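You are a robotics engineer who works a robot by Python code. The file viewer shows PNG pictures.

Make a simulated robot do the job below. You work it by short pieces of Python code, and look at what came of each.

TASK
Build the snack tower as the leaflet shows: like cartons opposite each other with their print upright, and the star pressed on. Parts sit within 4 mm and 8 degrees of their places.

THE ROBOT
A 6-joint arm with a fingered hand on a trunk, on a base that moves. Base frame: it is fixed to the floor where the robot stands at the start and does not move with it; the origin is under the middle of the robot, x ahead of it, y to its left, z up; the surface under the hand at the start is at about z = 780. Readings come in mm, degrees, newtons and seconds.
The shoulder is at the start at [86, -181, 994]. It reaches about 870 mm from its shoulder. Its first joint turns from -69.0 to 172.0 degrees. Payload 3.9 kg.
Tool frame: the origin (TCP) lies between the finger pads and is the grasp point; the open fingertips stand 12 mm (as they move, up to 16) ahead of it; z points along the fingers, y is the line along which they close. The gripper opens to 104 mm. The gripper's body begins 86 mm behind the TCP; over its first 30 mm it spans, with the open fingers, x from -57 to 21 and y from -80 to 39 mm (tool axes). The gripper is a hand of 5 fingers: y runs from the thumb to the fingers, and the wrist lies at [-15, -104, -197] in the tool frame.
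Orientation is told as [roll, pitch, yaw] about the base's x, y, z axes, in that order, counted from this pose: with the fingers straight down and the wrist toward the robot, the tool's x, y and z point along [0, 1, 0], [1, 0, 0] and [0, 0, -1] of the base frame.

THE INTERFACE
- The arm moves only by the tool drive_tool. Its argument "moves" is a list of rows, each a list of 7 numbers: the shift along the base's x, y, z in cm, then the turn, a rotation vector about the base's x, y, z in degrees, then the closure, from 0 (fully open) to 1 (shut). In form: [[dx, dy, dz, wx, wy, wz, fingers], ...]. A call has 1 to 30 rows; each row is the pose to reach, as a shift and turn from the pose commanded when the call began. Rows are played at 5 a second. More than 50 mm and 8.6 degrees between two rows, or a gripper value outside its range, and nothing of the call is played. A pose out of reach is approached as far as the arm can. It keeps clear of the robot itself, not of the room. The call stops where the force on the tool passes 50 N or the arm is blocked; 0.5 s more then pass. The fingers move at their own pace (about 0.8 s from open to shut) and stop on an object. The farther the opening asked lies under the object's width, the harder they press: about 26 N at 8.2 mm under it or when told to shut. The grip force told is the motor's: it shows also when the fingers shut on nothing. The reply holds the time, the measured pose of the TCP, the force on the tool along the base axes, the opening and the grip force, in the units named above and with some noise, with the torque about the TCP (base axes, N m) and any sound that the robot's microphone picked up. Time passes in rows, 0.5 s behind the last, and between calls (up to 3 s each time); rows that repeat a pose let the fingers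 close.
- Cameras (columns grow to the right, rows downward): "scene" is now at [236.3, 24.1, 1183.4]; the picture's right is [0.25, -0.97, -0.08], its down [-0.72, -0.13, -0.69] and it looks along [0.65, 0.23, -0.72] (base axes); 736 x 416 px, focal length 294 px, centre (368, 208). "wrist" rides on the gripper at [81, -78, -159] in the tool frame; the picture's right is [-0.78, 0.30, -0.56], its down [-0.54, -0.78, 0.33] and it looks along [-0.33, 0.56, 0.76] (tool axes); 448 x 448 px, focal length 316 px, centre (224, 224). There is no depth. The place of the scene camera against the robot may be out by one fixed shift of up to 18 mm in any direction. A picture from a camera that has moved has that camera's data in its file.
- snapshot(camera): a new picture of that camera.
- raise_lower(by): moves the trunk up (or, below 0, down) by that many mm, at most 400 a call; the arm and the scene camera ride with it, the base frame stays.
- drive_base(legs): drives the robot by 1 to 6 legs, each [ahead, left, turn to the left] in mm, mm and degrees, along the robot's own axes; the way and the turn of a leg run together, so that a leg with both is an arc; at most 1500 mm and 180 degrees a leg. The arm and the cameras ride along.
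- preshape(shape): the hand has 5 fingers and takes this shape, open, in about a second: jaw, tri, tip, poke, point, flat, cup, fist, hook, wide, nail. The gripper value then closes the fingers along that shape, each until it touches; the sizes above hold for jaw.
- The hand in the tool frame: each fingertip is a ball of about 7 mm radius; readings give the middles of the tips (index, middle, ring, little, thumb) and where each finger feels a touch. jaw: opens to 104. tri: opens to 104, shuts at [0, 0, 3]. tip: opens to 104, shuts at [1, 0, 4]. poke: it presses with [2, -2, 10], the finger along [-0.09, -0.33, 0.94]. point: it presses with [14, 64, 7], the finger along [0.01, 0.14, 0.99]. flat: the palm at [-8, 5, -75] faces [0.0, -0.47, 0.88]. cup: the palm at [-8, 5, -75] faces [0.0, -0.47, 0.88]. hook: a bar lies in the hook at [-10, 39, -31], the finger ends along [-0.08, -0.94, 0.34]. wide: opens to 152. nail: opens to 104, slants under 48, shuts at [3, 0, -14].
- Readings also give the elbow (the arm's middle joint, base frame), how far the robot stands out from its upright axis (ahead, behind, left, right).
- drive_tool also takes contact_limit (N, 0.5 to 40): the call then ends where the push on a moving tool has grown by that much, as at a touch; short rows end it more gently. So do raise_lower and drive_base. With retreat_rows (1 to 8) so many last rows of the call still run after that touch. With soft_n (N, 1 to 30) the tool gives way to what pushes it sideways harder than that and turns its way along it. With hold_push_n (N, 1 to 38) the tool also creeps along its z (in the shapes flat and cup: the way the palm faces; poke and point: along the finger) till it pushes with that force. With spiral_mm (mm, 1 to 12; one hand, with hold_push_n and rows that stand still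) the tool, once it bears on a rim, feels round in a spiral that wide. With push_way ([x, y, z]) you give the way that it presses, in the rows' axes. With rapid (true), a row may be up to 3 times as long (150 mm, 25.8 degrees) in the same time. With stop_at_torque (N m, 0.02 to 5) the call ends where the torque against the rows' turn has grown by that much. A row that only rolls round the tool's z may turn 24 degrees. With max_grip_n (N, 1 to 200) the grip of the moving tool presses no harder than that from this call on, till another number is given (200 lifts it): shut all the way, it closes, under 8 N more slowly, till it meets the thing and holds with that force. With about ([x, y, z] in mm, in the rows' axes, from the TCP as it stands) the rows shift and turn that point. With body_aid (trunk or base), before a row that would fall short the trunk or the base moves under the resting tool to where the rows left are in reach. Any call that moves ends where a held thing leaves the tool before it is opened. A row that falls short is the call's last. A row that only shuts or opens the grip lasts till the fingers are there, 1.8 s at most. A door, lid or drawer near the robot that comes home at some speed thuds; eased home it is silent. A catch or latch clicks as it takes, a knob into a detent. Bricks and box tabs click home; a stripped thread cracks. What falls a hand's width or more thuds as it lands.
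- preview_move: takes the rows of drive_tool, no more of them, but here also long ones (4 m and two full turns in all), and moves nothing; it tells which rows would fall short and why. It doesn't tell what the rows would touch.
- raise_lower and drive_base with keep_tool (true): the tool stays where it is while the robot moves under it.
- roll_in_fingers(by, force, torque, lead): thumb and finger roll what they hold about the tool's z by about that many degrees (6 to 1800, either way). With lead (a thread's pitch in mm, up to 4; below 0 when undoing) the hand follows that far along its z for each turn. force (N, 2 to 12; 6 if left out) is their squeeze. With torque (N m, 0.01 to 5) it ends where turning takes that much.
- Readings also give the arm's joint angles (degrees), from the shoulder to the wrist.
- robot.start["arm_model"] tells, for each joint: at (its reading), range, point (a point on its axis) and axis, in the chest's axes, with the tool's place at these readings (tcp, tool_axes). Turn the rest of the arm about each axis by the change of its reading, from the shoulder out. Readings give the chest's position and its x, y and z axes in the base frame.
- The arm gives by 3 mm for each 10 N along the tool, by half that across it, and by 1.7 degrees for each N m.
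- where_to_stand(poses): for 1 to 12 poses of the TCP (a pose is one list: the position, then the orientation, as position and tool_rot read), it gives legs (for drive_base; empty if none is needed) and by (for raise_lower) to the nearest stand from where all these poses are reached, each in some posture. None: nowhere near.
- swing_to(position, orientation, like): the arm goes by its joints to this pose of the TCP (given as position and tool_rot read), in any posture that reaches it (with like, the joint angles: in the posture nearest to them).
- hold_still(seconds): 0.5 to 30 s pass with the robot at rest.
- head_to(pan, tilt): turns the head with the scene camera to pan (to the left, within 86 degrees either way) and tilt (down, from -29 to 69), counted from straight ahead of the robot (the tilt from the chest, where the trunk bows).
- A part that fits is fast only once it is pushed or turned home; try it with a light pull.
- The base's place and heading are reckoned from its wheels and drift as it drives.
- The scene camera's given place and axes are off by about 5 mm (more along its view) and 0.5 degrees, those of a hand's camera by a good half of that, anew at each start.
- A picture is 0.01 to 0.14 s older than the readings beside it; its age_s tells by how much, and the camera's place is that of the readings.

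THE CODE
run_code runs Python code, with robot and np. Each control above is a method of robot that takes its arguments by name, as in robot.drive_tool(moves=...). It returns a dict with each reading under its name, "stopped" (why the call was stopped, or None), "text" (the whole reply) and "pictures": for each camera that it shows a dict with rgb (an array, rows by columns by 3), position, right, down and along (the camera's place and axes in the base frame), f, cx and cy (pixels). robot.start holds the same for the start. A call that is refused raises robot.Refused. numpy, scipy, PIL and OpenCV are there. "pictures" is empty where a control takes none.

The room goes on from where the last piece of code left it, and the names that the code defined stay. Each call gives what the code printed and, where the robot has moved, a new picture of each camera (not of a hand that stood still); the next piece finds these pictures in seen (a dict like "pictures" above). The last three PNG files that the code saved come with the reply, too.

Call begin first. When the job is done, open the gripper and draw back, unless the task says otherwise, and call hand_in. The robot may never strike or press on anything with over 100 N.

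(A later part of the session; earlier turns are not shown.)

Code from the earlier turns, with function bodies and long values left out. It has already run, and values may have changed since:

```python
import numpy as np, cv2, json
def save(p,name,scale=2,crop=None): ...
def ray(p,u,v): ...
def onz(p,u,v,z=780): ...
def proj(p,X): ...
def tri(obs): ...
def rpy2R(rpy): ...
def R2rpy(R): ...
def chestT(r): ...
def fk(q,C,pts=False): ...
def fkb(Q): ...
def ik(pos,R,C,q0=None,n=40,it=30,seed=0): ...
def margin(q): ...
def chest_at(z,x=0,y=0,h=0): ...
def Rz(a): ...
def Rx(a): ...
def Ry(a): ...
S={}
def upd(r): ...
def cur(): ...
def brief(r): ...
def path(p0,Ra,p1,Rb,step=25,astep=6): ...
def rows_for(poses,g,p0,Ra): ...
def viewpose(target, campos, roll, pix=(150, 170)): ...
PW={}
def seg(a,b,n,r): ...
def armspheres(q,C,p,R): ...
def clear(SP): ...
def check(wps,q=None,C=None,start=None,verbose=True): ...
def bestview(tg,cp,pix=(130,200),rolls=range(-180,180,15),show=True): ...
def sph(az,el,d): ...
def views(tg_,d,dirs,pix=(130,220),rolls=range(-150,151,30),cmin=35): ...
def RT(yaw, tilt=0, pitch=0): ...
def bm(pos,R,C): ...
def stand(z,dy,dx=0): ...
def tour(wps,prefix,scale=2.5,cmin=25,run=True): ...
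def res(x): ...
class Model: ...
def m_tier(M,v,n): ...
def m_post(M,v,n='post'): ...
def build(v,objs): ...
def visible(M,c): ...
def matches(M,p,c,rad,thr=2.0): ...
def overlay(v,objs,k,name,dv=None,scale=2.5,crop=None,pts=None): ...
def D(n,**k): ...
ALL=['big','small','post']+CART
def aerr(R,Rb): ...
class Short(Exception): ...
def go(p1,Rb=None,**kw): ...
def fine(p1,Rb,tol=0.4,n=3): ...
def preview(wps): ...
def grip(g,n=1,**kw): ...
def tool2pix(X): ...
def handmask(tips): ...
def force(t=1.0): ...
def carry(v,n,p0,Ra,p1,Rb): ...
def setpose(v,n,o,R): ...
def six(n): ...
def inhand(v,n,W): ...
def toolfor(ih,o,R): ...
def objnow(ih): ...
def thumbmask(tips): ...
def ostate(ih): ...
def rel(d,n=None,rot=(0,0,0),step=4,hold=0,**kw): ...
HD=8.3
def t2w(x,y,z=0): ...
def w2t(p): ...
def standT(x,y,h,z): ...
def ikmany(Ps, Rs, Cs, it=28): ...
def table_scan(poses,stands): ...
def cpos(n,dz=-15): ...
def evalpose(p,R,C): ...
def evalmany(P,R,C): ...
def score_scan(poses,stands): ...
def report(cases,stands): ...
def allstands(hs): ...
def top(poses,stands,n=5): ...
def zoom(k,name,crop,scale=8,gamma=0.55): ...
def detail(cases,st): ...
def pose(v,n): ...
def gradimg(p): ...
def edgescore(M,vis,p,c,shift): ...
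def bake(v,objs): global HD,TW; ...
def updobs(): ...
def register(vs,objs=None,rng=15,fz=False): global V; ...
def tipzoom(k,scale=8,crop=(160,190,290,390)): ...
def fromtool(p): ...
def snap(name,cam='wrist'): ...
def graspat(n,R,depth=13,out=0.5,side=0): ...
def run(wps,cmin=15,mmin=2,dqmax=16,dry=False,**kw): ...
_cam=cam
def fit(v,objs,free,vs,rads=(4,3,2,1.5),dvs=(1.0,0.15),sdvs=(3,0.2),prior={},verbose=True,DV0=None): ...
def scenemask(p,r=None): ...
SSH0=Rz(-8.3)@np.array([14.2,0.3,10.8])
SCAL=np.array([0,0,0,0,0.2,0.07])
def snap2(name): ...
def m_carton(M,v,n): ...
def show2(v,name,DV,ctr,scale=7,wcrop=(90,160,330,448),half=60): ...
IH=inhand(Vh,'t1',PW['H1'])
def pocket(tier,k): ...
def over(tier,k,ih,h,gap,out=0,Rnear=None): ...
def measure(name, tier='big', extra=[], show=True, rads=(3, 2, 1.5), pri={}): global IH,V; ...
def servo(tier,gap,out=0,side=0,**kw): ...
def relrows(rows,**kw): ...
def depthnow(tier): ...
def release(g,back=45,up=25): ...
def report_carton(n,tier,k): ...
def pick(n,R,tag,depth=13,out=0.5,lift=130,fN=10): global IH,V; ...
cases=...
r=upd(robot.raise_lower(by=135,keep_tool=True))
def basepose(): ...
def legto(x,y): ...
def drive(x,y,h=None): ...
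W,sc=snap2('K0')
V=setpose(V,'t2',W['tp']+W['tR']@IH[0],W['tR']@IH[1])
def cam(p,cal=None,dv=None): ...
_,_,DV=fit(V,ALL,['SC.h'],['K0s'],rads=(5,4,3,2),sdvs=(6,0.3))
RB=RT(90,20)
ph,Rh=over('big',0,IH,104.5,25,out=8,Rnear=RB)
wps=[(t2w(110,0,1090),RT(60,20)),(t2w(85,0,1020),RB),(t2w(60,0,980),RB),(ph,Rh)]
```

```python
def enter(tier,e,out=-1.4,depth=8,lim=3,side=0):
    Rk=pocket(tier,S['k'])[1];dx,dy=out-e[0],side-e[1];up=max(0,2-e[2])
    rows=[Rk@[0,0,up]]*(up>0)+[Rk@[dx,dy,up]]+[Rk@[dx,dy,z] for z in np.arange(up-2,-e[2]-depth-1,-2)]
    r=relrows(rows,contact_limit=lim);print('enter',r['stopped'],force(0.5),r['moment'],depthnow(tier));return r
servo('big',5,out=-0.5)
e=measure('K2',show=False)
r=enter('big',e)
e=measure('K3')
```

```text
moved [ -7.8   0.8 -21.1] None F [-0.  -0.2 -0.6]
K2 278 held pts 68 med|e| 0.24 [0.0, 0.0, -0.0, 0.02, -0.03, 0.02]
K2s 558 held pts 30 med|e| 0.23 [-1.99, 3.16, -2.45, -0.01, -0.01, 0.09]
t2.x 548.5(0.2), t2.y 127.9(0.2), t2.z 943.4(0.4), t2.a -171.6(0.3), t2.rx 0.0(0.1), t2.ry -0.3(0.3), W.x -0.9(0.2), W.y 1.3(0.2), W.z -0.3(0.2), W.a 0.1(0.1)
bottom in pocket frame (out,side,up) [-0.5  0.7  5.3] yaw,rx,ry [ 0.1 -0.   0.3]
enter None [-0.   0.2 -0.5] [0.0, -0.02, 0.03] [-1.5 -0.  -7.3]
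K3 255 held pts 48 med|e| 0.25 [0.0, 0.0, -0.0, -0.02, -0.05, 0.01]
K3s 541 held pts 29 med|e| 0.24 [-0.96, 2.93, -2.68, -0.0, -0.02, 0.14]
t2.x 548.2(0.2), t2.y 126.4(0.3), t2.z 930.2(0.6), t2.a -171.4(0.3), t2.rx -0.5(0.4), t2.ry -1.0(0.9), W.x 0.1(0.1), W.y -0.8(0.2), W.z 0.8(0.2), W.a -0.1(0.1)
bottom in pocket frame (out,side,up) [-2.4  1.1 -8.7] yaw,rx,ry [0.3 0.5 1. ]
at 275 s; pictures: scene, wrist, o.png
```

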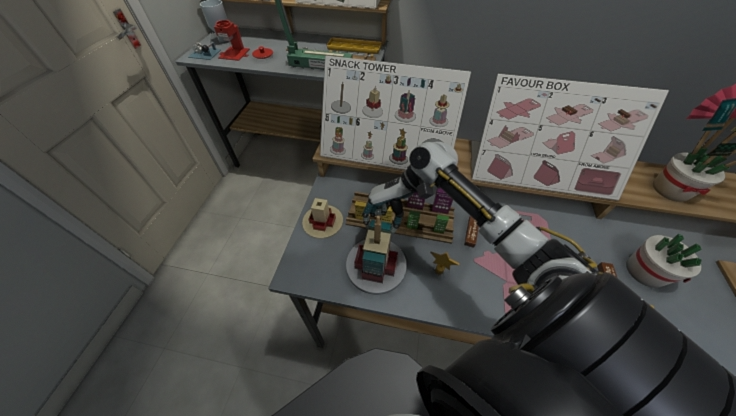

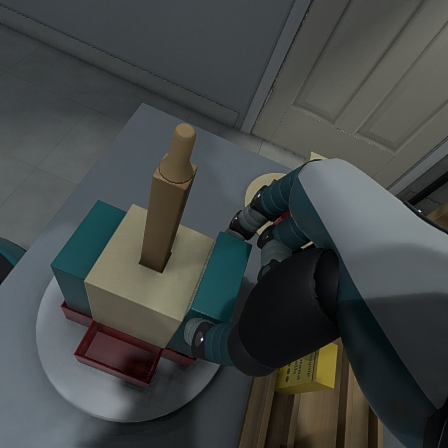

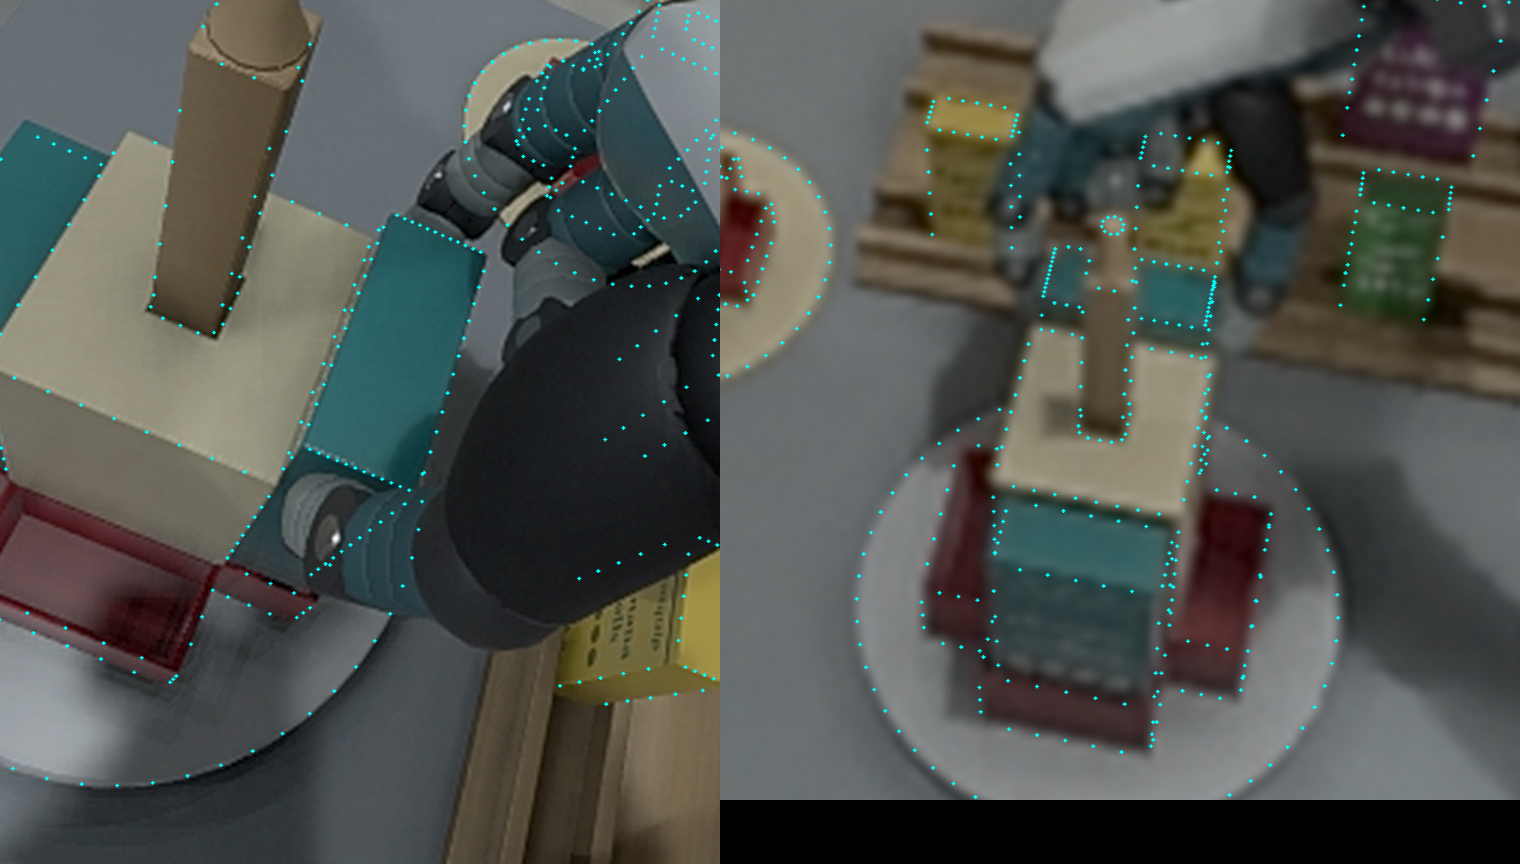

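```python
def seat(tier,full,dout=0.8):
    Rk=pocket(tier,S['k'])[1];z0=depthnow(tier)[2];tot=full+z0+4
    r=relrows([Rk@[dout,0,-z] for z in np.arange(2,tot+.1,2.5)],contact_limit=3);F=force(0.5);d=depthnow(tier);print('seat',r['stopped'],F,d)
    if F[2]<1.2:
        r=rel([0,0,-2],step=1,contact_limit=3);F=force(0.5);d=depthnow(tier);print('seat2',r['stopped'],F,d)
    return d,F
def putmodel(n,tier,k,top):
    global V
    c,Rk=pocket(tier,k);V=setpose(V,n,c+[0,0,top],Rk)
d,F=seat('big',33)
if d[2]<-31:
    release(0.38)
    putmodel('t1','big',2,71);putmodel('t2','big',0,71)
    W=snap('K4');DV=register(['K4'],rng=0,fz=True)
    V,_,DV=fit(V,ALL,['t1.x','t1.y','t1.z','t2.x','t2.y','t2.z'],['K4'],rads=(3,2,1.5),dvs=(0.3,0.05),prior={'t1.z':2,'t2.z':2})
    report_carton('t1','big',2);report_carton('t2','big',0)
    overlay(V,ALL,'K4','w.png',DV['K4'])
```

```text
seat stopped in row 11: the force on the tool changed by as much as was asked; the commanded pose now lies on the row's line, as far along as the tool got [ 0.3 -0.2  0.3] [ -2.9   2.7 -33. ]
seat2 stopped in row 2: the force on the tool changed by as much as was asked; the commanded pose now lies on the row's line, as far along as the tool got [0.1 0.1 1.2] [ -4.4   1.8 -33.8]
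grip None gap 65.8 gf 0.0 F [0.1, -0.6, 0.2] tips [[-0.3, 39.6, 4.1], [-8.9, -4.2, -48.4], [-25.0, -7.3, -56.7], [-36.7, -7.9, -62.3], [0.3, -41.0, 2.9]] []
go: None p [564.  128.1 963. ] err [ 3.  -0.2  0.4] rot [19.  -1.  98.5] aerr [-0.   0.   0.1] F [-0.5, -0.4, -0.1] gap 65.8 0.1 q [  7.  49.   0.  98.  85. -80. -29.]
coarse (-1, 0, 0)
K4 255 held pts 0 med|e| 0.26 [0.05, -0.09, -0.14, 0.0, -0.07, 0.04]
W.x -0.5(0.7), W.y -0.2(0.7), W.a -0.1(0.1), W.z -0.8(0.7)
K4 244 held pts 0 med|e| 0.19 [-0.1, -0.1, -0.03, -0.0, -0.06, 0.03]
t1.x 467.2(0.6), t1.y 115.0(0.3), t1.z 904.8(1.2), t2.x 547.6(0.2), t2.y 125.7(0.4), t2.z 905.6(1.2)
t1 top (out,side,up from rim) [-0.1 -0.7 71.2] yaw,rx,ry [0. 0. 0.]
t2 top (out,side,up from rim) [-0.8 -0.3 71.9] yaw,rx,ry [-0.  0.  0.]
at 285 s; pictures: scene, wrist, w.png
```

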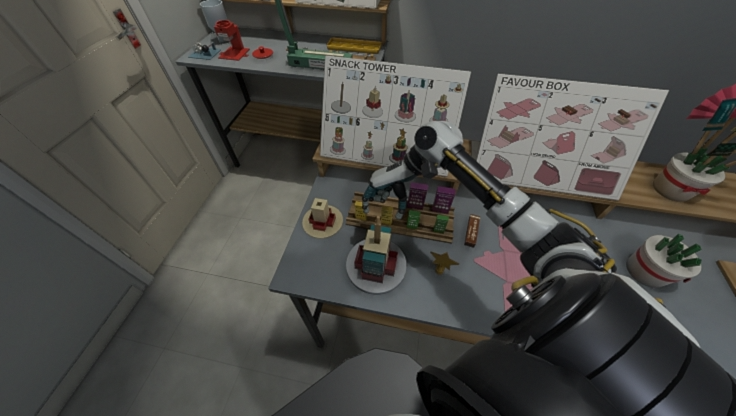

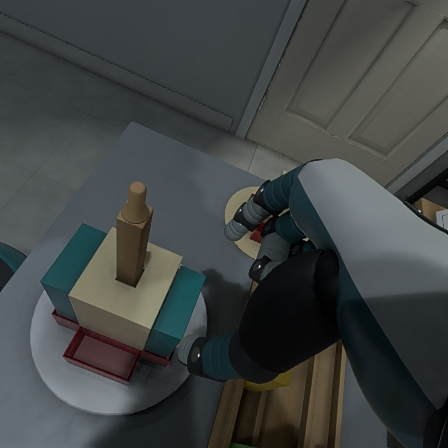

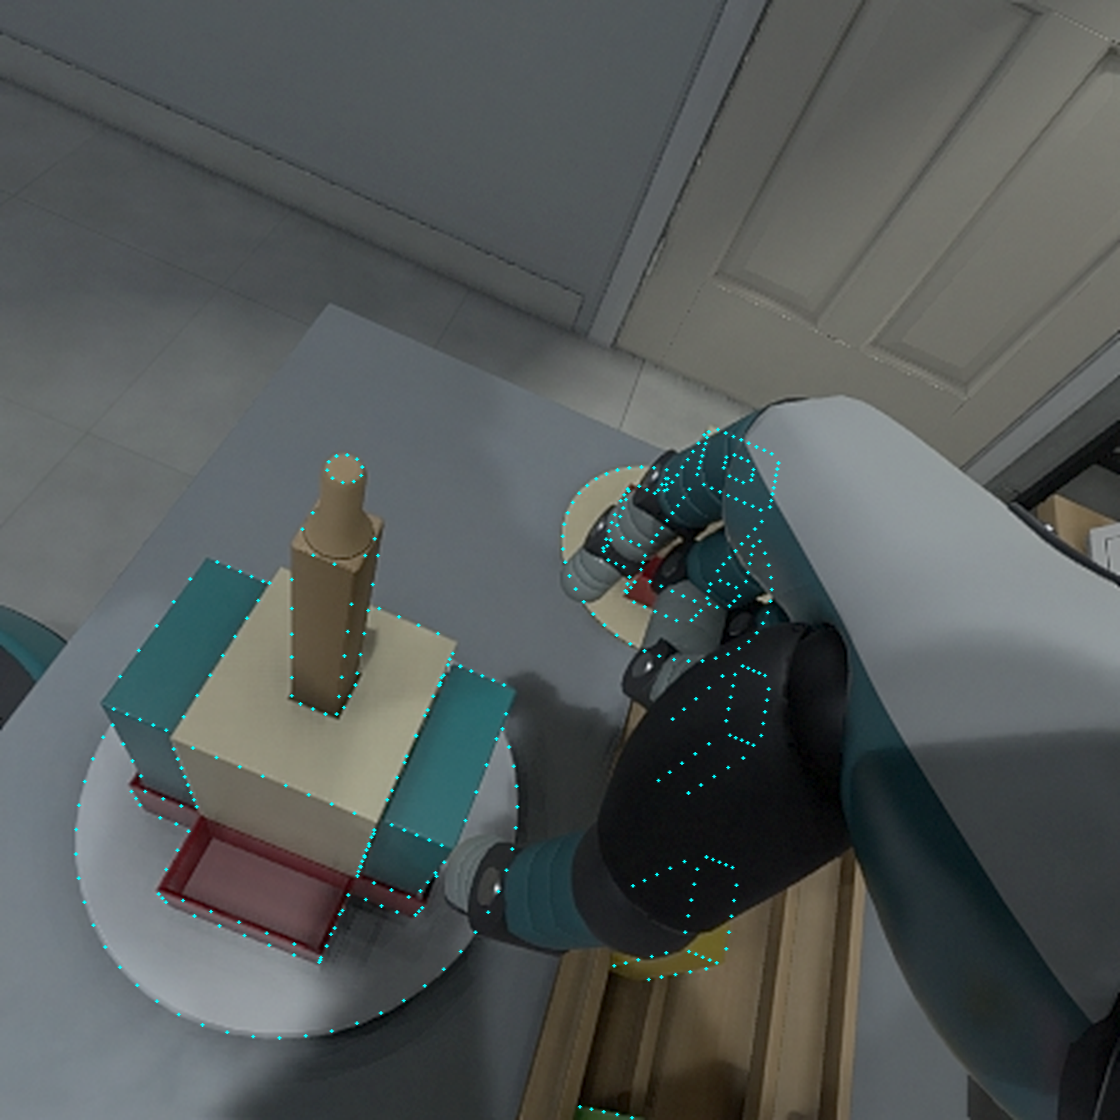

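```python
cases={}
for n in ['p1','p2']:
    for t_ in (-30,10,20): cases[n+' 90/%d'%t_]=[(cpos(n),RT(90,t_)),(cpos(n,60),RT(90,t_))]
cases['right10']=[(t2w(0,-41,895),RT(0,10)),(t2w(0,-50,980),RT(0,10))]
cases['left180']=[(t2w(0,41,895),RT(180,10)),(t2w(0,50,980),RT(180,10))]
print(basepose())
for st in [(-473,-70,47),(-465,-70,30),(-465,-200,55),(-465,100,25)]: detail(cases,st)
```

```text
(array([-473.7,  -64.7]), np.float64(47.1332498639188))
stand (-473, -70, 47) [1000, 1070, 1140, 1210, 1280, 1346]
 p1 90/-30  -99  -99  -99  -99   40   49
  p1 90/10   -7    3   10   14   19  -99
  p1 90/20  -17   -7   -1  -99  -99  -99
 p2 90/-30  -99  -99  -99  -99  -99  -99
  p2 90/10  -99    7   14   16   17  -99
  p2 90/20  -21  -10   -3  -99  -99  -99
   right10  -99  -99  -99  -99    0    9
   left180  -35  -36  -39  -40  -37  -29
stand (-465, -70, 30) [1000, 1070, 1140, 1210, 1280, 1346]
 p1 90/-30    7   16   24   31   33   30
  p1 90/10  -15   -9   -1    7  -99  -99
  p1 90/20  -18  -11   -2  -99  -99  -99
 p2 90/-30  -99   32   37   41   43   38
  p2 90/10  -18  -11   -3    4  -99  -99
  p2 90/20  -22  -15  -99  -99  -99  -99
   right10  -41  -30  -15   -8   -6   -4
   left180  -48  -53  -54  -46  -35  -23
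stand (-465, -200, 55) [1000, 1070, 1140, 1210, 1280, 1346]
 p1 90/-30  -99  -99  -99  -99   40   44
  p1 90/10   -2    9   16   20   25  -99
  p1 90/20   -9    0    6   11  -99  -99
 p2 90/-30  -99  -99  -99  -99  -99   41
  p2 90/10  -99  -99   32   29   30   13
  p2 90/20    2    5   10   13  -99  -99
   right10  -14  -34  -21   -5    5    5
   left180  -39  -39  -40  -36  -29  -19
stand (-465, 100, 25) [1000, 1070, 1140, 1210, 1280, 1346]
 p1 90/-30  -99   36   40   41   45   43
  p1 90/10  -21  -14   -5  -99  -99  -99
  p1 90/20  -99  -99  -99  -99  -99  -99
 p2 90/-30  -99  -99   50   46   47   33
  p2 90/10  -99  -99  -99  -99  -99  -99
  p2 90/20  -99  -99  -99  -99  -99  -99
   right10  -99  -99  -99  -99  -99   10
   left180  -42  -47  -52  -54  -48  -36
at 285 s; pictures: none, as the robot has not moved
```

```python
RA=RT(90,-30)
run([(t2w(90,-20,1040),RT(90,10)),(t2w(130,-60,1090),RT(90,-10))])
drive(None,None,30)
wps=[(cpos('p2',140),RT(85,-25)),(cpos('p2',90),RA),(cpos('p2',35),RA),(cpos('p2',-12),RA)]
run(wps,dry=True)
run(wps[:2]);W=snap('M0');DV=register(['M0'],rng=9)
run([(cpos('p2',35),RT(90,-30))],step=12);W=snap('M1')
DV=register(['M1'],rng=3)
overlay(V,ALL,'M1','w.png',DV['M1'])
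```

```text
[ 600.  114. 1040.] [10.  0. 99.] q [  7.  62.   0. 104.  91. -75. -27.] marg 36 dq 4 arm post 118 hand post 60
  no ik at [ 633.8   88.6 1077.5] [-5.   0.  98.6]
would fall short: row 2 (row 2: the arm can't take that pose from this posture; short by 34.0 mm and 9.0 degrees; the last pose is in reach with the trunk moved by -250.0 mm; with body_aid the robot looks for a place from which the rows are in reach)
Traceback (most recent call last):
  File "code73", line 3, in <module>
    run([(t2w(90,-20,1040),RT(90,10)),(t2w(130,-60,1090),RT(90,-10))])
    ~~~^^^^^^^^^^^^^^^^^^^^^^^^^^^^^^^^^^^^^^^^^^^^^^^^^^^^^^^^^^^^^^^
  File "code54", line 6, in run
    print(pv.split('\n')[0]);raise Short('not run')
                             ^^^^^^^^^^^^^^^^^^^^^^
Short: not run
at 285 s; pictures: scene, wrist
```

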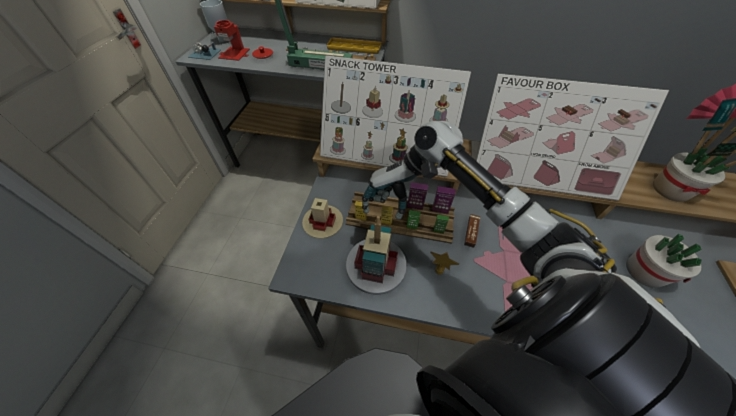

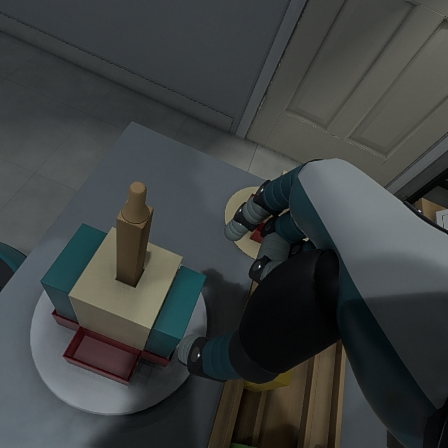

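```python
run([(t2w(90,-10,1030),RT(90,18)),(t2w(120,0,1080),RT(90,15))])
drive(None,None,30)
RA=RT(90,-30)
wps=[(cpos('p2',140),RT(90,-15)),(cpos('p2',90),RA),(cpos('p2',35),RA),(cpos('p2',-12),RA)]
run(wps,dry=True)
run(wps[:2]);W=snap('M0');DV=register(['M0'],rng=9)
run([(cpos('p2',35),RT(90,-30))],step=12);W=snap('M1')
DV=register(['M1'],rng=3)
overlay(V,ALL,'M1','w.png',DV['M1'])
```

```text
[ 598.  124. 1030.] [18.  0. 99.] q [ 15.  54.   0.  96.  90. -86. -27.] marg 29 dq 2 arm post 117 hand post 61
   [ 626.  138. 1080.] [15.  0. 99.] q [ 25.  52.   0.  93.  87. -93. -27.] marg 22 dq 4 arm post 184 hand post 91
at [ 624.4  139.9 1080.6] [15.1  0.5 98.9] [ 25.  52.   0.  94.  86. -94. -26.] gap 65.8
None (array([-474.1,  -65.1]), np.float64(29.6332498639188)) [522.0, 305.0, 292.0, 558.0] [645.2, -45.0, 1079.9]
   [ 752.   -8. 1035.] [-15.   0.  99.] q [ 37.  37.   0.  75.  62. -88. -69.] marg 20 dq 7 arm leaflet 201 hand leaflet 125
   [752.  -8. 985.] [-30.   0.  99.] q [ 22.  38.   0.  85.  60. -68. -75.] marg 33 dq 7 arm leaflet 201 hand leaflet 105
   [752.  -8. 930.] [-30.   0.  99.] q [ 21.  34.   0.  78.  59. -63. -82.] marg 49 dq 3 arm star 169 hand leaflet 76
   [752.  -8. 883.] [-30.   0.  99.] q [ 22.  31.   0.  70.  60. -59. -89.] marg 54 dq 4 arm star 131 hand leaflet 51
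   [ 752.   -8. 1035.] [-15.   0.  99.] q [ 37.  37.   0.  75.  62. -88. -69.] marg 20 dq 7 arm leaflet 201 hand leaflet 125
   [752.  -8. 985.] [-30.   0.  99.] q [ 22.  38.   0.  85.  60. -68. -75.] marg 33 dq 7 arm leaflet 201 hand leaflet 105
at [749.9  -9.7 984.3] [-30.    0.   98.7] [ 21.  39.   0.  87.  60. -68. -74.] gap 65.8
coarse (np.float64(1522.314058875689), np.float64(0.0), np.float64(-1.5))
M0 221 held pts 0 med|e| 0.29 [0.5, -0.01, -0.29, 0.01, -0.01, 0.0]
W.x 0.6(0.9), W.y -1.2(0.8), W.a -0.2(0.1)
   [753. -10. 930.] [-30.   0.  98.] q [ 20.  35.   0.  79.  60. -63. -81.] marg 49 dq 3 arm star 169 hand leaflet 76
at [754.8 -11.  930.7] [-30.2   0.   98.8] [ 20.  35.   0.  79.  60. -63. -81.] gap 65.8
coarse (np.float64(1368.3898970104538), np.float64(1.5), np.float64(-1.5))
M1 201 held pts 0 med|e| 0.39 [0.51, -0.01, -0.28, 0.03, -0.06, 0.05]
W.x 1.1(0.8), W.y -0.6(0.8), W.a -0.1(0.1)
at 296 s; pictures: scene, wrist, w.png
```

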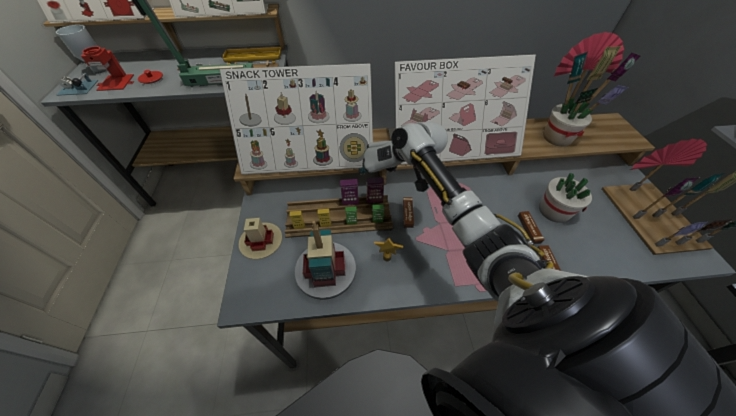

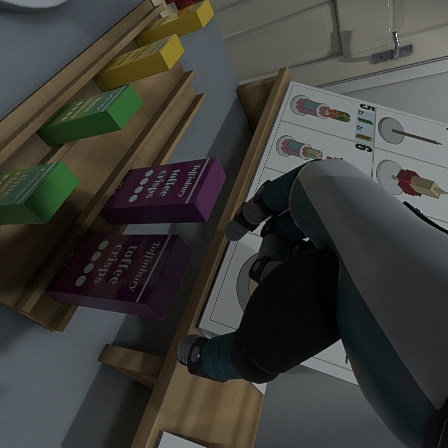

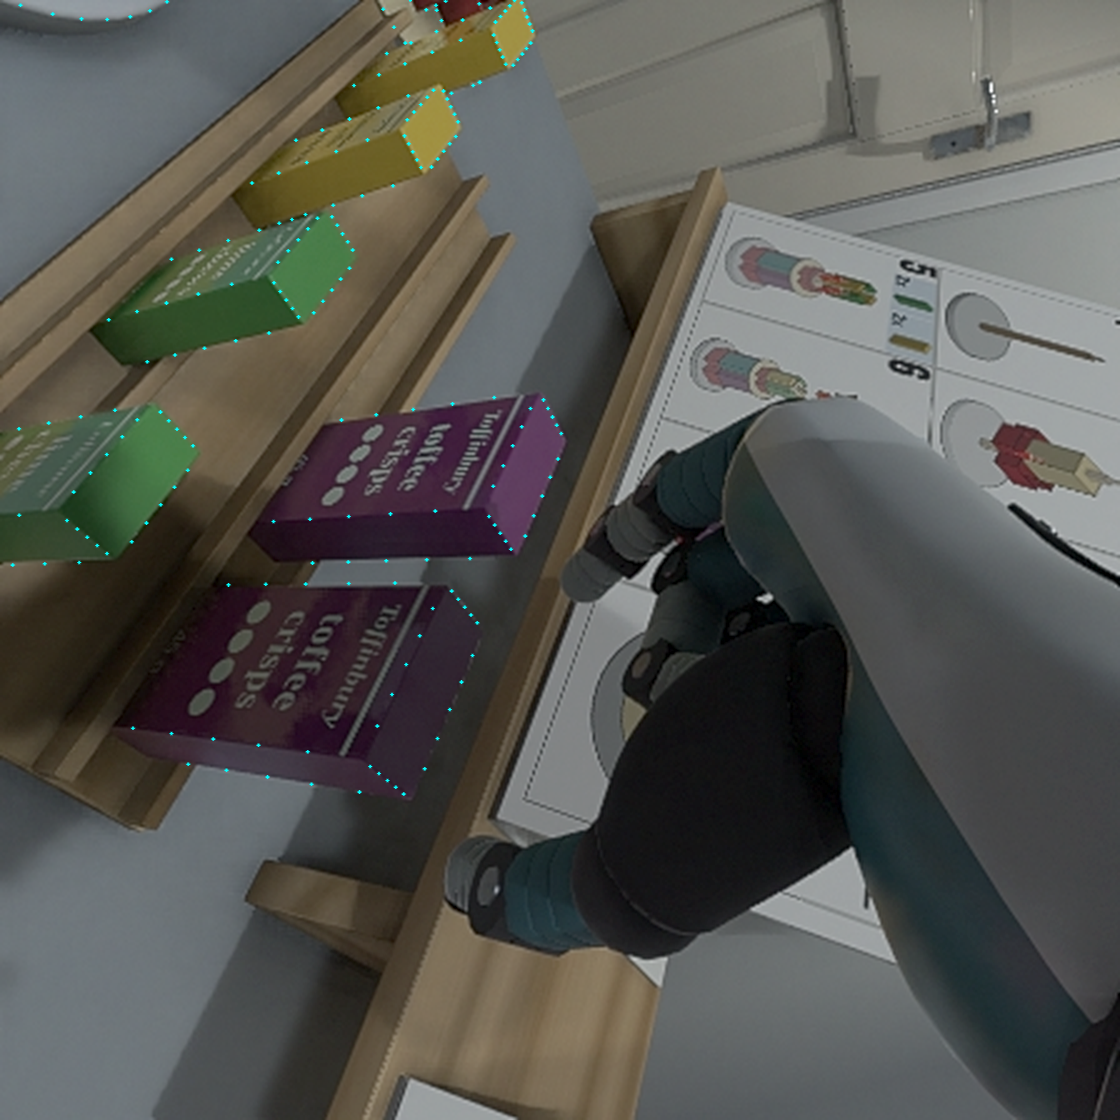

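```python
H=seg([10,25,-90],[3,48,-40],4,11)+seg([3,48,-40],[0,38,3],4,9)
for x,tip in zip([-8,-28,-46],[[-9,-3,-50],[-25,-7,-57],[-36,-8,-63]]):
    H+=seg([x,25,-90],[x,38,-50],4,11)+seg([x,38,-50],[(x+tip[0])/2,15,-36],3,10)+seg([(x+tip[0])/2,15,-36],tip,3,9)
H+=seg([0,-60,-105],[0,-58,-50],4,19)+seg([0,-58,-50],[0,-39,3],4,10)
for x in [0,-36]: H+=seg([x,15,-100],[x-2,-65,-150],5,24)
H+=seg([-15,-65,-150],[-15,-104,-197],3,42)+[np.array([81,-78,-159,30.]),np.array([45,-85,-165,22.])]
HAND=np.array(H)
V,_,DV=fit(V,ALL,['p2.x','p2.y','p1.x','p1.y'],['M1'],rads=(2,1.5),dvs=None)
pick('p2',RT(90,-30),'M2')
```

```text
M1 202 held pts 0 med|e| 0.40 [0.0, -0.0, -0.0, 0.0, 0.0, 0.0]
p2.x 753.3(0.3), p2.y -11.8(0.2), p1.x 742.7(0.2), p1.y 67.6(0.3)
M2a 81 held pts 81 med|e| 0.37 [0.0, -0.0, -0.0, 0.0, 0.0, -0.0]
p2.x 753.1(0.3), p2.y -11.0(0.2), p2.z 895.4(0.2)
wanted shift [ 1.2 -0.8 -0.5]
grip None gap 45.6 gf 9.9 F [-0.2, -0.1, -1.2] tips [[0.8, 29.8, 4.3], [-9.3, -4.3, -56.2], [-25.9, -6.5, -63.2], [-36.3, -7.2, -67.4], [-0.3, -31.7, 3.2]] ['touch: [[0.0, 24.7, 4.2], -, -, -, [0.5, -26.4, 3.5]]']
M2b 91 held pts 91 med|e| 0.25 [0.0, -0.0, -0.0, 0.0, 0.0, 0.0]
p2.x 754.2(0.5), p2.y -11.9(0.4), p2.z 894.8(0.3), p2.a 8.6(0.4), p2.rx -0.4(0.2), p2.ry 0.5(0.2)
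[-0.   0.3 -0.5]
[-0.5 -0.3 -0.3]
M2c 89 held pts 89 med|e| 0.23 [0.0, -0.0, -0.0, -0.0, 0.0, -0.0]
p2.x 754.0(0.5), p2.y -12.7(0.4), p2.z 1023.8(0.3), p2.a 8.2(0.4), p2.rx -0.1(0.2), p2.ry 2.1(0.2)
in hand [-7.7 -0.8 -5.8] ([754.0, -12.0, 1023.9], [8.2, -0.2, 2.1])
at 307 s; pictures: scene, wrist, w0.png, w1.png
```

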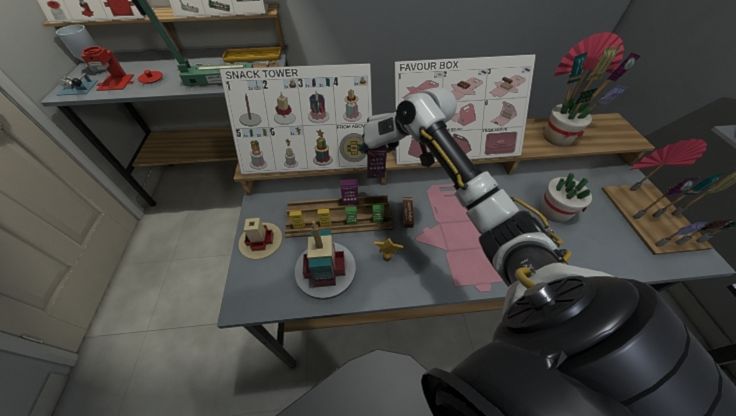

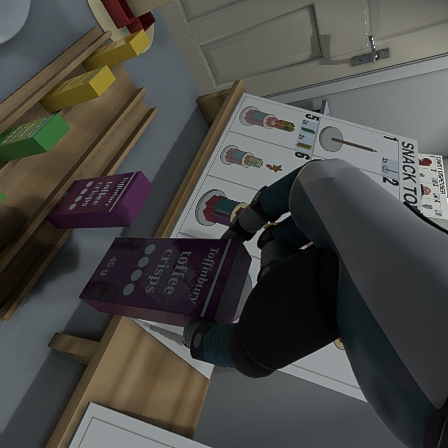

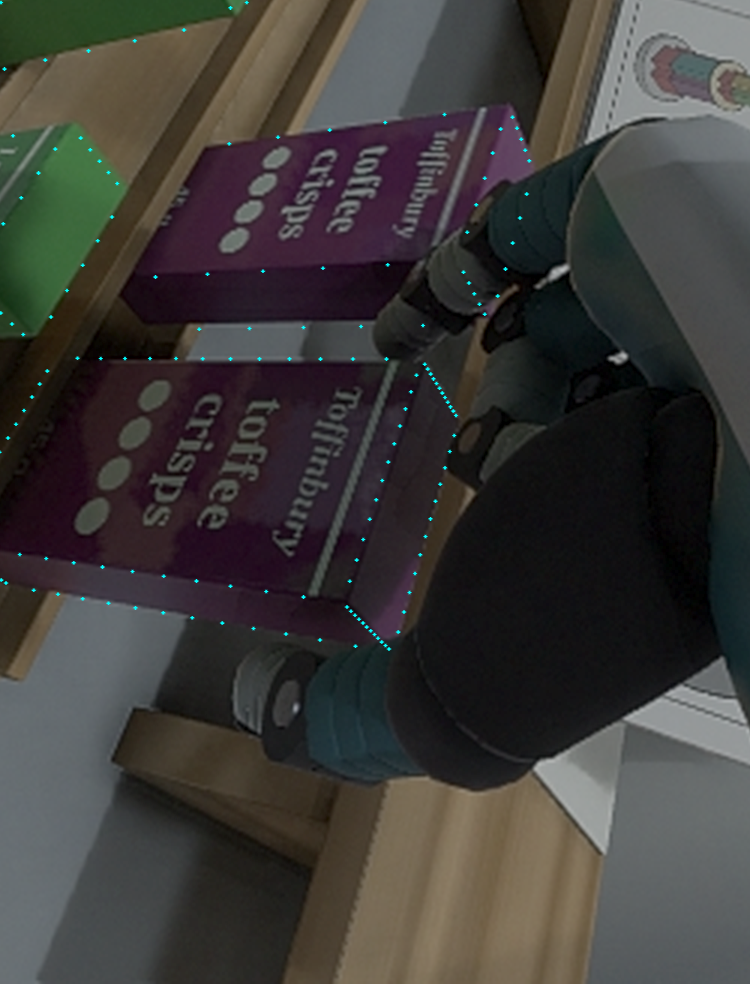

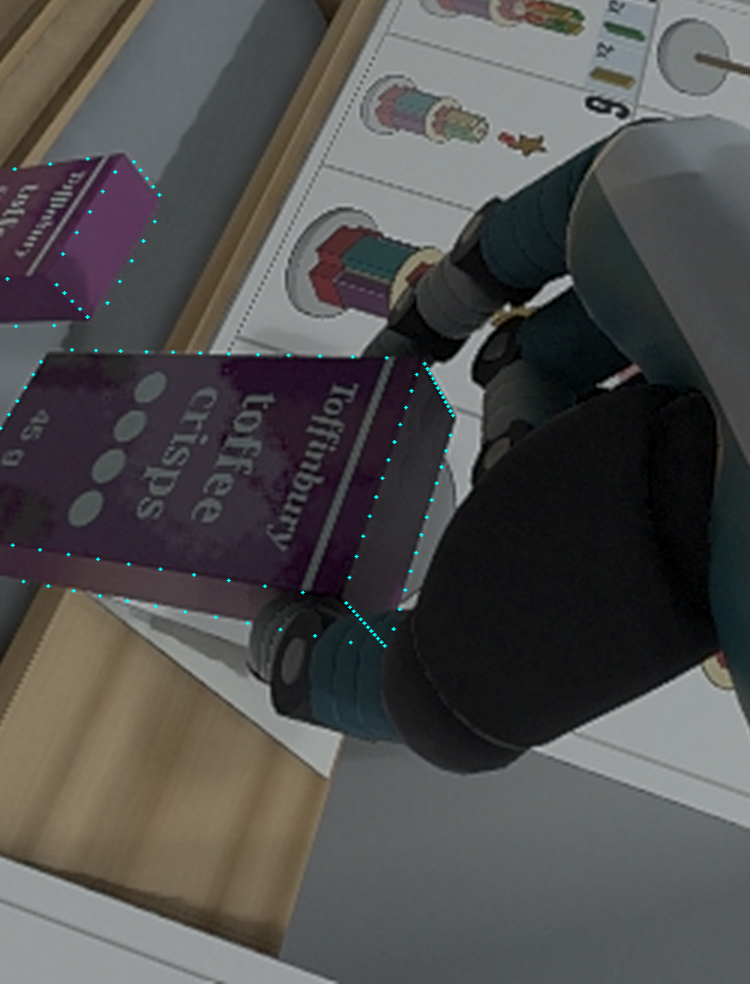

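```python
V,_,DV=fit(V,['p2'],six('p2')+['BC.h','BC.t'],['M2c'],rads=(3,2,1.5),dvs=None,prior={'BC.t':0.5})
run([(t2w(200,-140,1090),RT(75,-30)),(t2w(170,-90,1165),RT(50,-30))])
drive(None,None,0);drive(-470,480);drive(-435,480)
robot.head_to(pan=-35,tilt=52)
W,sc=snap2('N0');W['mask']=handmask(W['tips'])
V=setpose(V,'p2',W['tp']+W['tR']@IH[0],W['tR']@IH[1])
print(w2t(cur()[0]))
RL=RT(0,-30);S['k']=1
ph,Rh=over('big',1,IH,104.5,25,out=8,Rnear=RL)
wps=[(t2w(70,120,1100),RT(5,-30)),(t2w(0,90,1020),RL),(t2w(0,65,985),RL),(ph,Rh)]
run(wps+[over('big',1,IH,104.5,-33,Rnear=RL)],dry=True,cmin=0)
```

```text
M2c 89 held pts 89 med|e| 0.11 [0.0, 0.0, 0.0, -0.0, -0.0, -0.0]
p2.x 754.2(0.6), p2.y -12.3(0.5), p2.z 1023.6(0.4), p2.a 8.3(0.4), p2.rx 0.2(0.2), p2.ry 1.1(0.4), BC.h 107.4(1.0), BC.t 21.6(0.3)
   [ 727.    9. 1090.] [-30.   0.  83.] q [ 23.  36.   0. 105.  42. -79. -45.] marg 36 dq 7 arm star 226 hand leaflet 146
   [ 691.   54. 1165.] [-30.  -0.  58.] q [  36.   11.    0.  109.    2. -100.  -33.] marg 15 dq 9 arm post 145 hand leaflet 192
at [ 690.7   57.4 1166. ] [-30.1   0.2  58.1] [  37.   11.    0.  109.    1. -100.  -33.] gap 45.4
None (array([-472.5,  -61.9]), np.float64(0.1874523051598782)) [591.0, 320.0, 284.0, 364.0] [641.4, -269.6, 1165.3]
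None (array([-469.5,  480.5]), np.float64(0.3874523051598775)) [592.0, 320.0, 284.0, 363.0] [566.7, 280.7, 1165.4]
None (array([-436.8,  491.2]), np.float64(0.3874523051598775)) [593.0, 320.0, 284.0, 363.0] [601.9, 284.9, 1164.9]
[ 113.3  151.6 1164.8]
   [ 561.  247. 1100.] [-30.   0.  13.] q [ 25.  12.   0. 111.  -9. -94. -20.] marg 17 dq 4 arm post 223 hand post 125
   [ 496.  207. 1020.] [-30.   0.   8.] q [  4.  21.   0. 118.  -7. -85.  -6.] marg 22 dq 4 arm post 159 hand post 74
   [500. 183. 985.] [-30.   0.   8.] q [  0.  25.   0. 113.  -4. -77.  -2.] marg 28 dq 4 arm post 119 hand post 34
   [503. 171. 954.] [-32.   0.   8.] q [ -1.  24.   0. 108.  -7. -70.  -1.] marg 34 dq 3 arm post 95 hand post 20
   [504. 163. 896.] [-32.   0.   8.] q [ -2.  22.   0.  98. -11. -59.   0.] marg 39 dq 4 arm post 69 hand big -3
every row is in reach
Traceback (most recent call last):
  File "code76", line 12, in <module>
    run(wps+[over('big',1,IH,104.5,-33,Rnear=RL)],dry=True,cmin=0)
    ~~~^^^^^^^^^^^^^^^^^^^^^^^^^^^^^^^^^^^^^^^^^^^^^^^^^^^^^^^^^^^
  File "code54", line 6, in run
    print(pv.split('\n')[0]);raise Short('not run')
                             ^^^^^^^^^^^^^^^^^^^^^^
Short: not run
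at 319 s; pictures: scene, wrist
```

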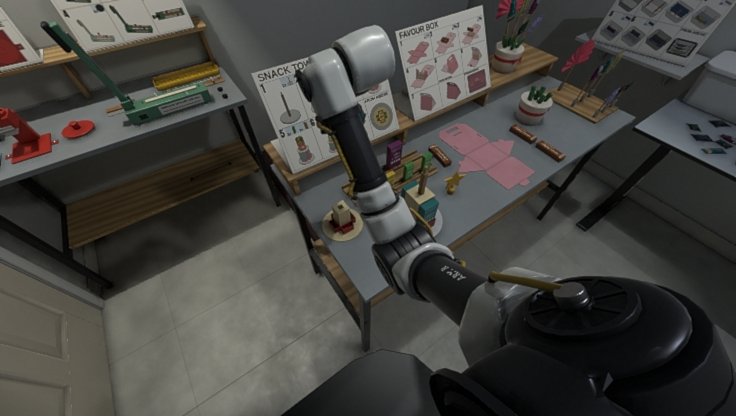

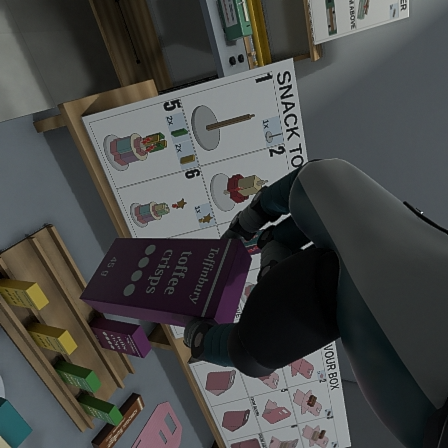

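```python
V['BC.h']=107;V['BC.t']=21.8
W=PW['N0'];W['mask']=thumbmask(W['tips'])
V,_,DV=fit(V,['p2'],six('p2'),['N0'],rads=(3,2,1.5),dvs=None);IH=inhand(V,'p2',W)
DV=register(['N0'],rng=18)
run([(t2w(70,130,1100),RT(5,-30)),(t2w(0,100,1020),RT(0,-30))])
W,sc=snap2('N1');V=setpose(V,'p2',W['tp']+W['tR']@IH[0],W['tR']@IH[1])
DV=register(['N1'],rng=9)
show2(V,'N1',DV,t2w(0,40,880),scale=6,half=60,wcrop=(0,100,330,448))
```

```text
N0 88 held pts 88 med|e| 0.15 [-0.0, 0.0, -0.0, 0.0, 0.0, 0.0]
p2.x 601.5(0.6), p2.y 281.4(0.3), p2.z 1173.8(0.3), p2.a -60.6(0.3), p2.rx -0.0(0.2), p2.ry 0.5(0.2)
coarse (np.float64(1367.282188649928), np.float64(0.0), np.float64(0.0))
N0 182 held pts 0 med|e| 0.17 [-0.26, 0.01, 0.15, 0.04, -0.02, 0.05]
W.x -0.3(1.0), W.y 1.5(1.0), W.a -0.2(0.1)
   [ 560.  258. 1100.] [-30.   0.  13.] q [ 25.  10.   0. 111. -11. -94. -21.] marg 17 dq 3 arm post 229 hand post 133
   [ 495.  219. 1020.] [-30.   0.   8.] q [  5.  17.   0. 118.  -9. -86.  -8.] marg 22 dq 4 arm post 166 hand post 81
at [ 498.3  218.6 1020.4] [-29.8   0.4   8.3] [  6.  17.   0. 118. -10. -86.  -8.] gap 45.4
coarse (np.float64(2903.3437081297016), np.float64(0.0), np.float64(0.0))
N1 387 held pts 0 med|e| 0.20 [-0.51, 0.01, 0.29, 0.06, -0.06, 0.11]
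W.x 0.2(0.8), W.y 0.6(0.8), W.a 0.1(0.1)
at 323 s; pictures: scene, wrist, o.png
```

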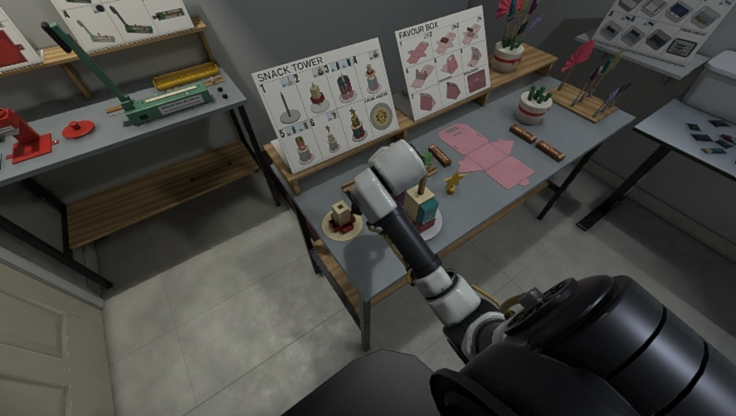

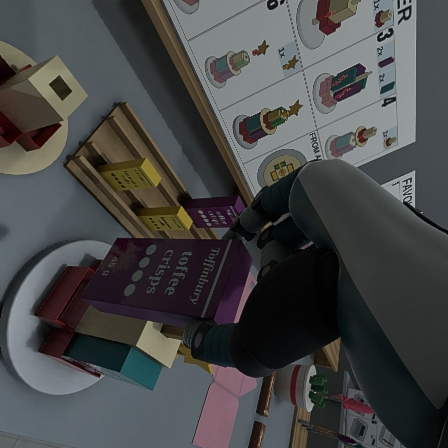

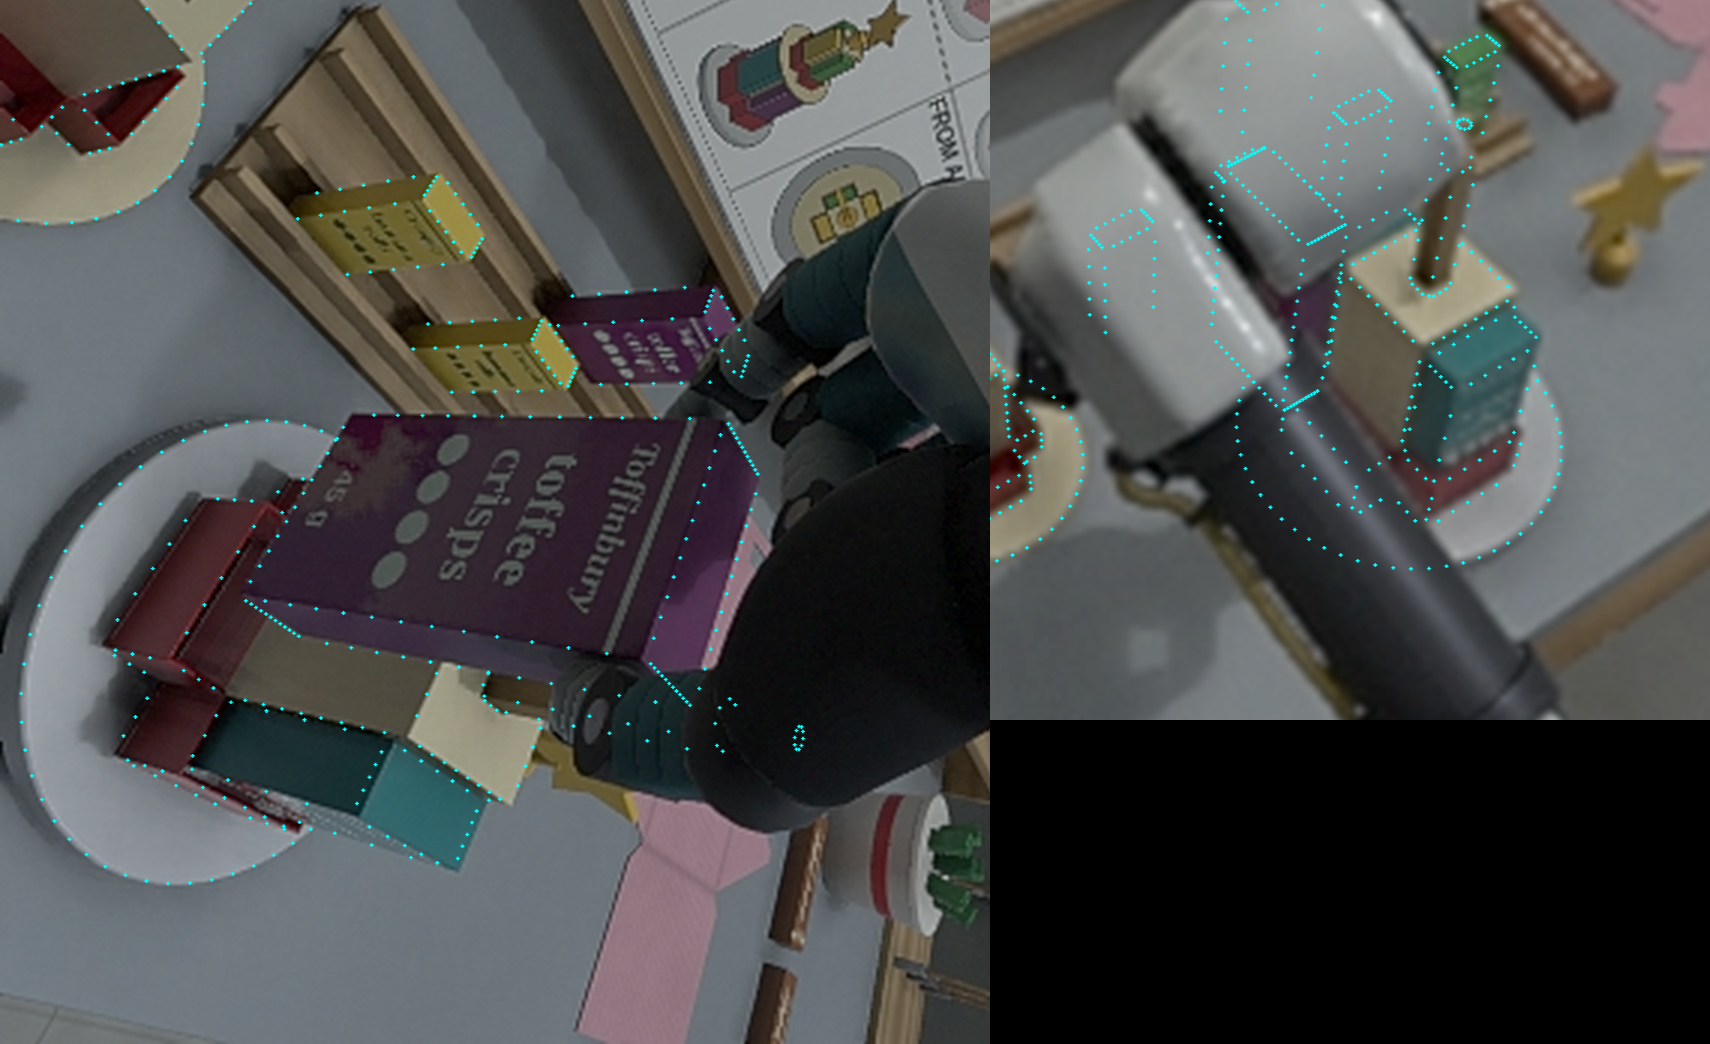

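```python
RL=RT(0,-30);S['k']=1
ph,Rh=over('big',1,IH,107,25,out=8,Rnear=RL)
run([(t2w(0,65,985),Rh),(ph,Rh)],step=12)
e=measure('N2',show=False)
servo('big',5,out=-0.3)
e=measure('N3')
```

```text
[500. 185. 985.] [-31.   0.   8.] q [  2.  23.   0. 112.  -7. -77.  -3.] marg 29 dq 5 arm post 120 hand post 35
   [503. 173. 957.] [-31.   0.   8.] q [ -0.  24.   0. 108.  -6. -71.  -1.] marg 34 dq 3 arm post 95 hand post 19
at [503.1 173.9 955.6] [-30.8   0.    7.4] [ -0.  24.   0. 109.  -7. -72.  -1.] gap 45.4
N2 387 held pts 87 med|e| 0.22 [0.0, -0.0, 0.0, 0.02, 0.02, 0.04]
N2s 252 held pts 0 med|e| 0.19 [-0.17, 1.12, -0.21, -0.07, -0.01, 0.01]
p2.x 502.7(0.4), p2.y 169.8(0.5), p2.z 964.7(0.3), p2.a -82.1(0.4), p2.rx 0.6(0.2), p2.ry 0.3(0.2), W.x 0.3(0.2), W.y -0.1(0.2), W.z -1.0(0.2), W.a 0.0(0.1)
bottom in pocket frame (out,side,up) [ 9.4 -1.  25.1] yaw,rx,ry [-0.  -0.6 -0.3]
moved [  1.3  -9.2 -20.1] None F [ 0.2 -0.1 -0.6]
N3 370 held pts 89 med|e| 0.24 [-0.0, -0.0, 0.0, 0.03, -0.02, 0.04]
N3s 260 held pts 0 med|e| 0.21 [-0.18, 0.71, -0.7, -0.06, -0.0, 0.04]
p2.x 503.8(0.4), p2.y 161.2(0.5), p2.z 945.5(0.3), p2.a -81.7(0.4), p2.rx -0.1(0.2), p2.ry -0.2(0.2), W.x -0.3(0.2), W.y 0.1(0.2), W.z 0.7(0.2), W.a -0.1(0.1)
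bottom in pocket frame (out,side,up) [-0.2  0.   5.2] yaw,rx,ry [0.5 0.1 0.2]
at 329 s; pictures: scene, wrist, o.png
```

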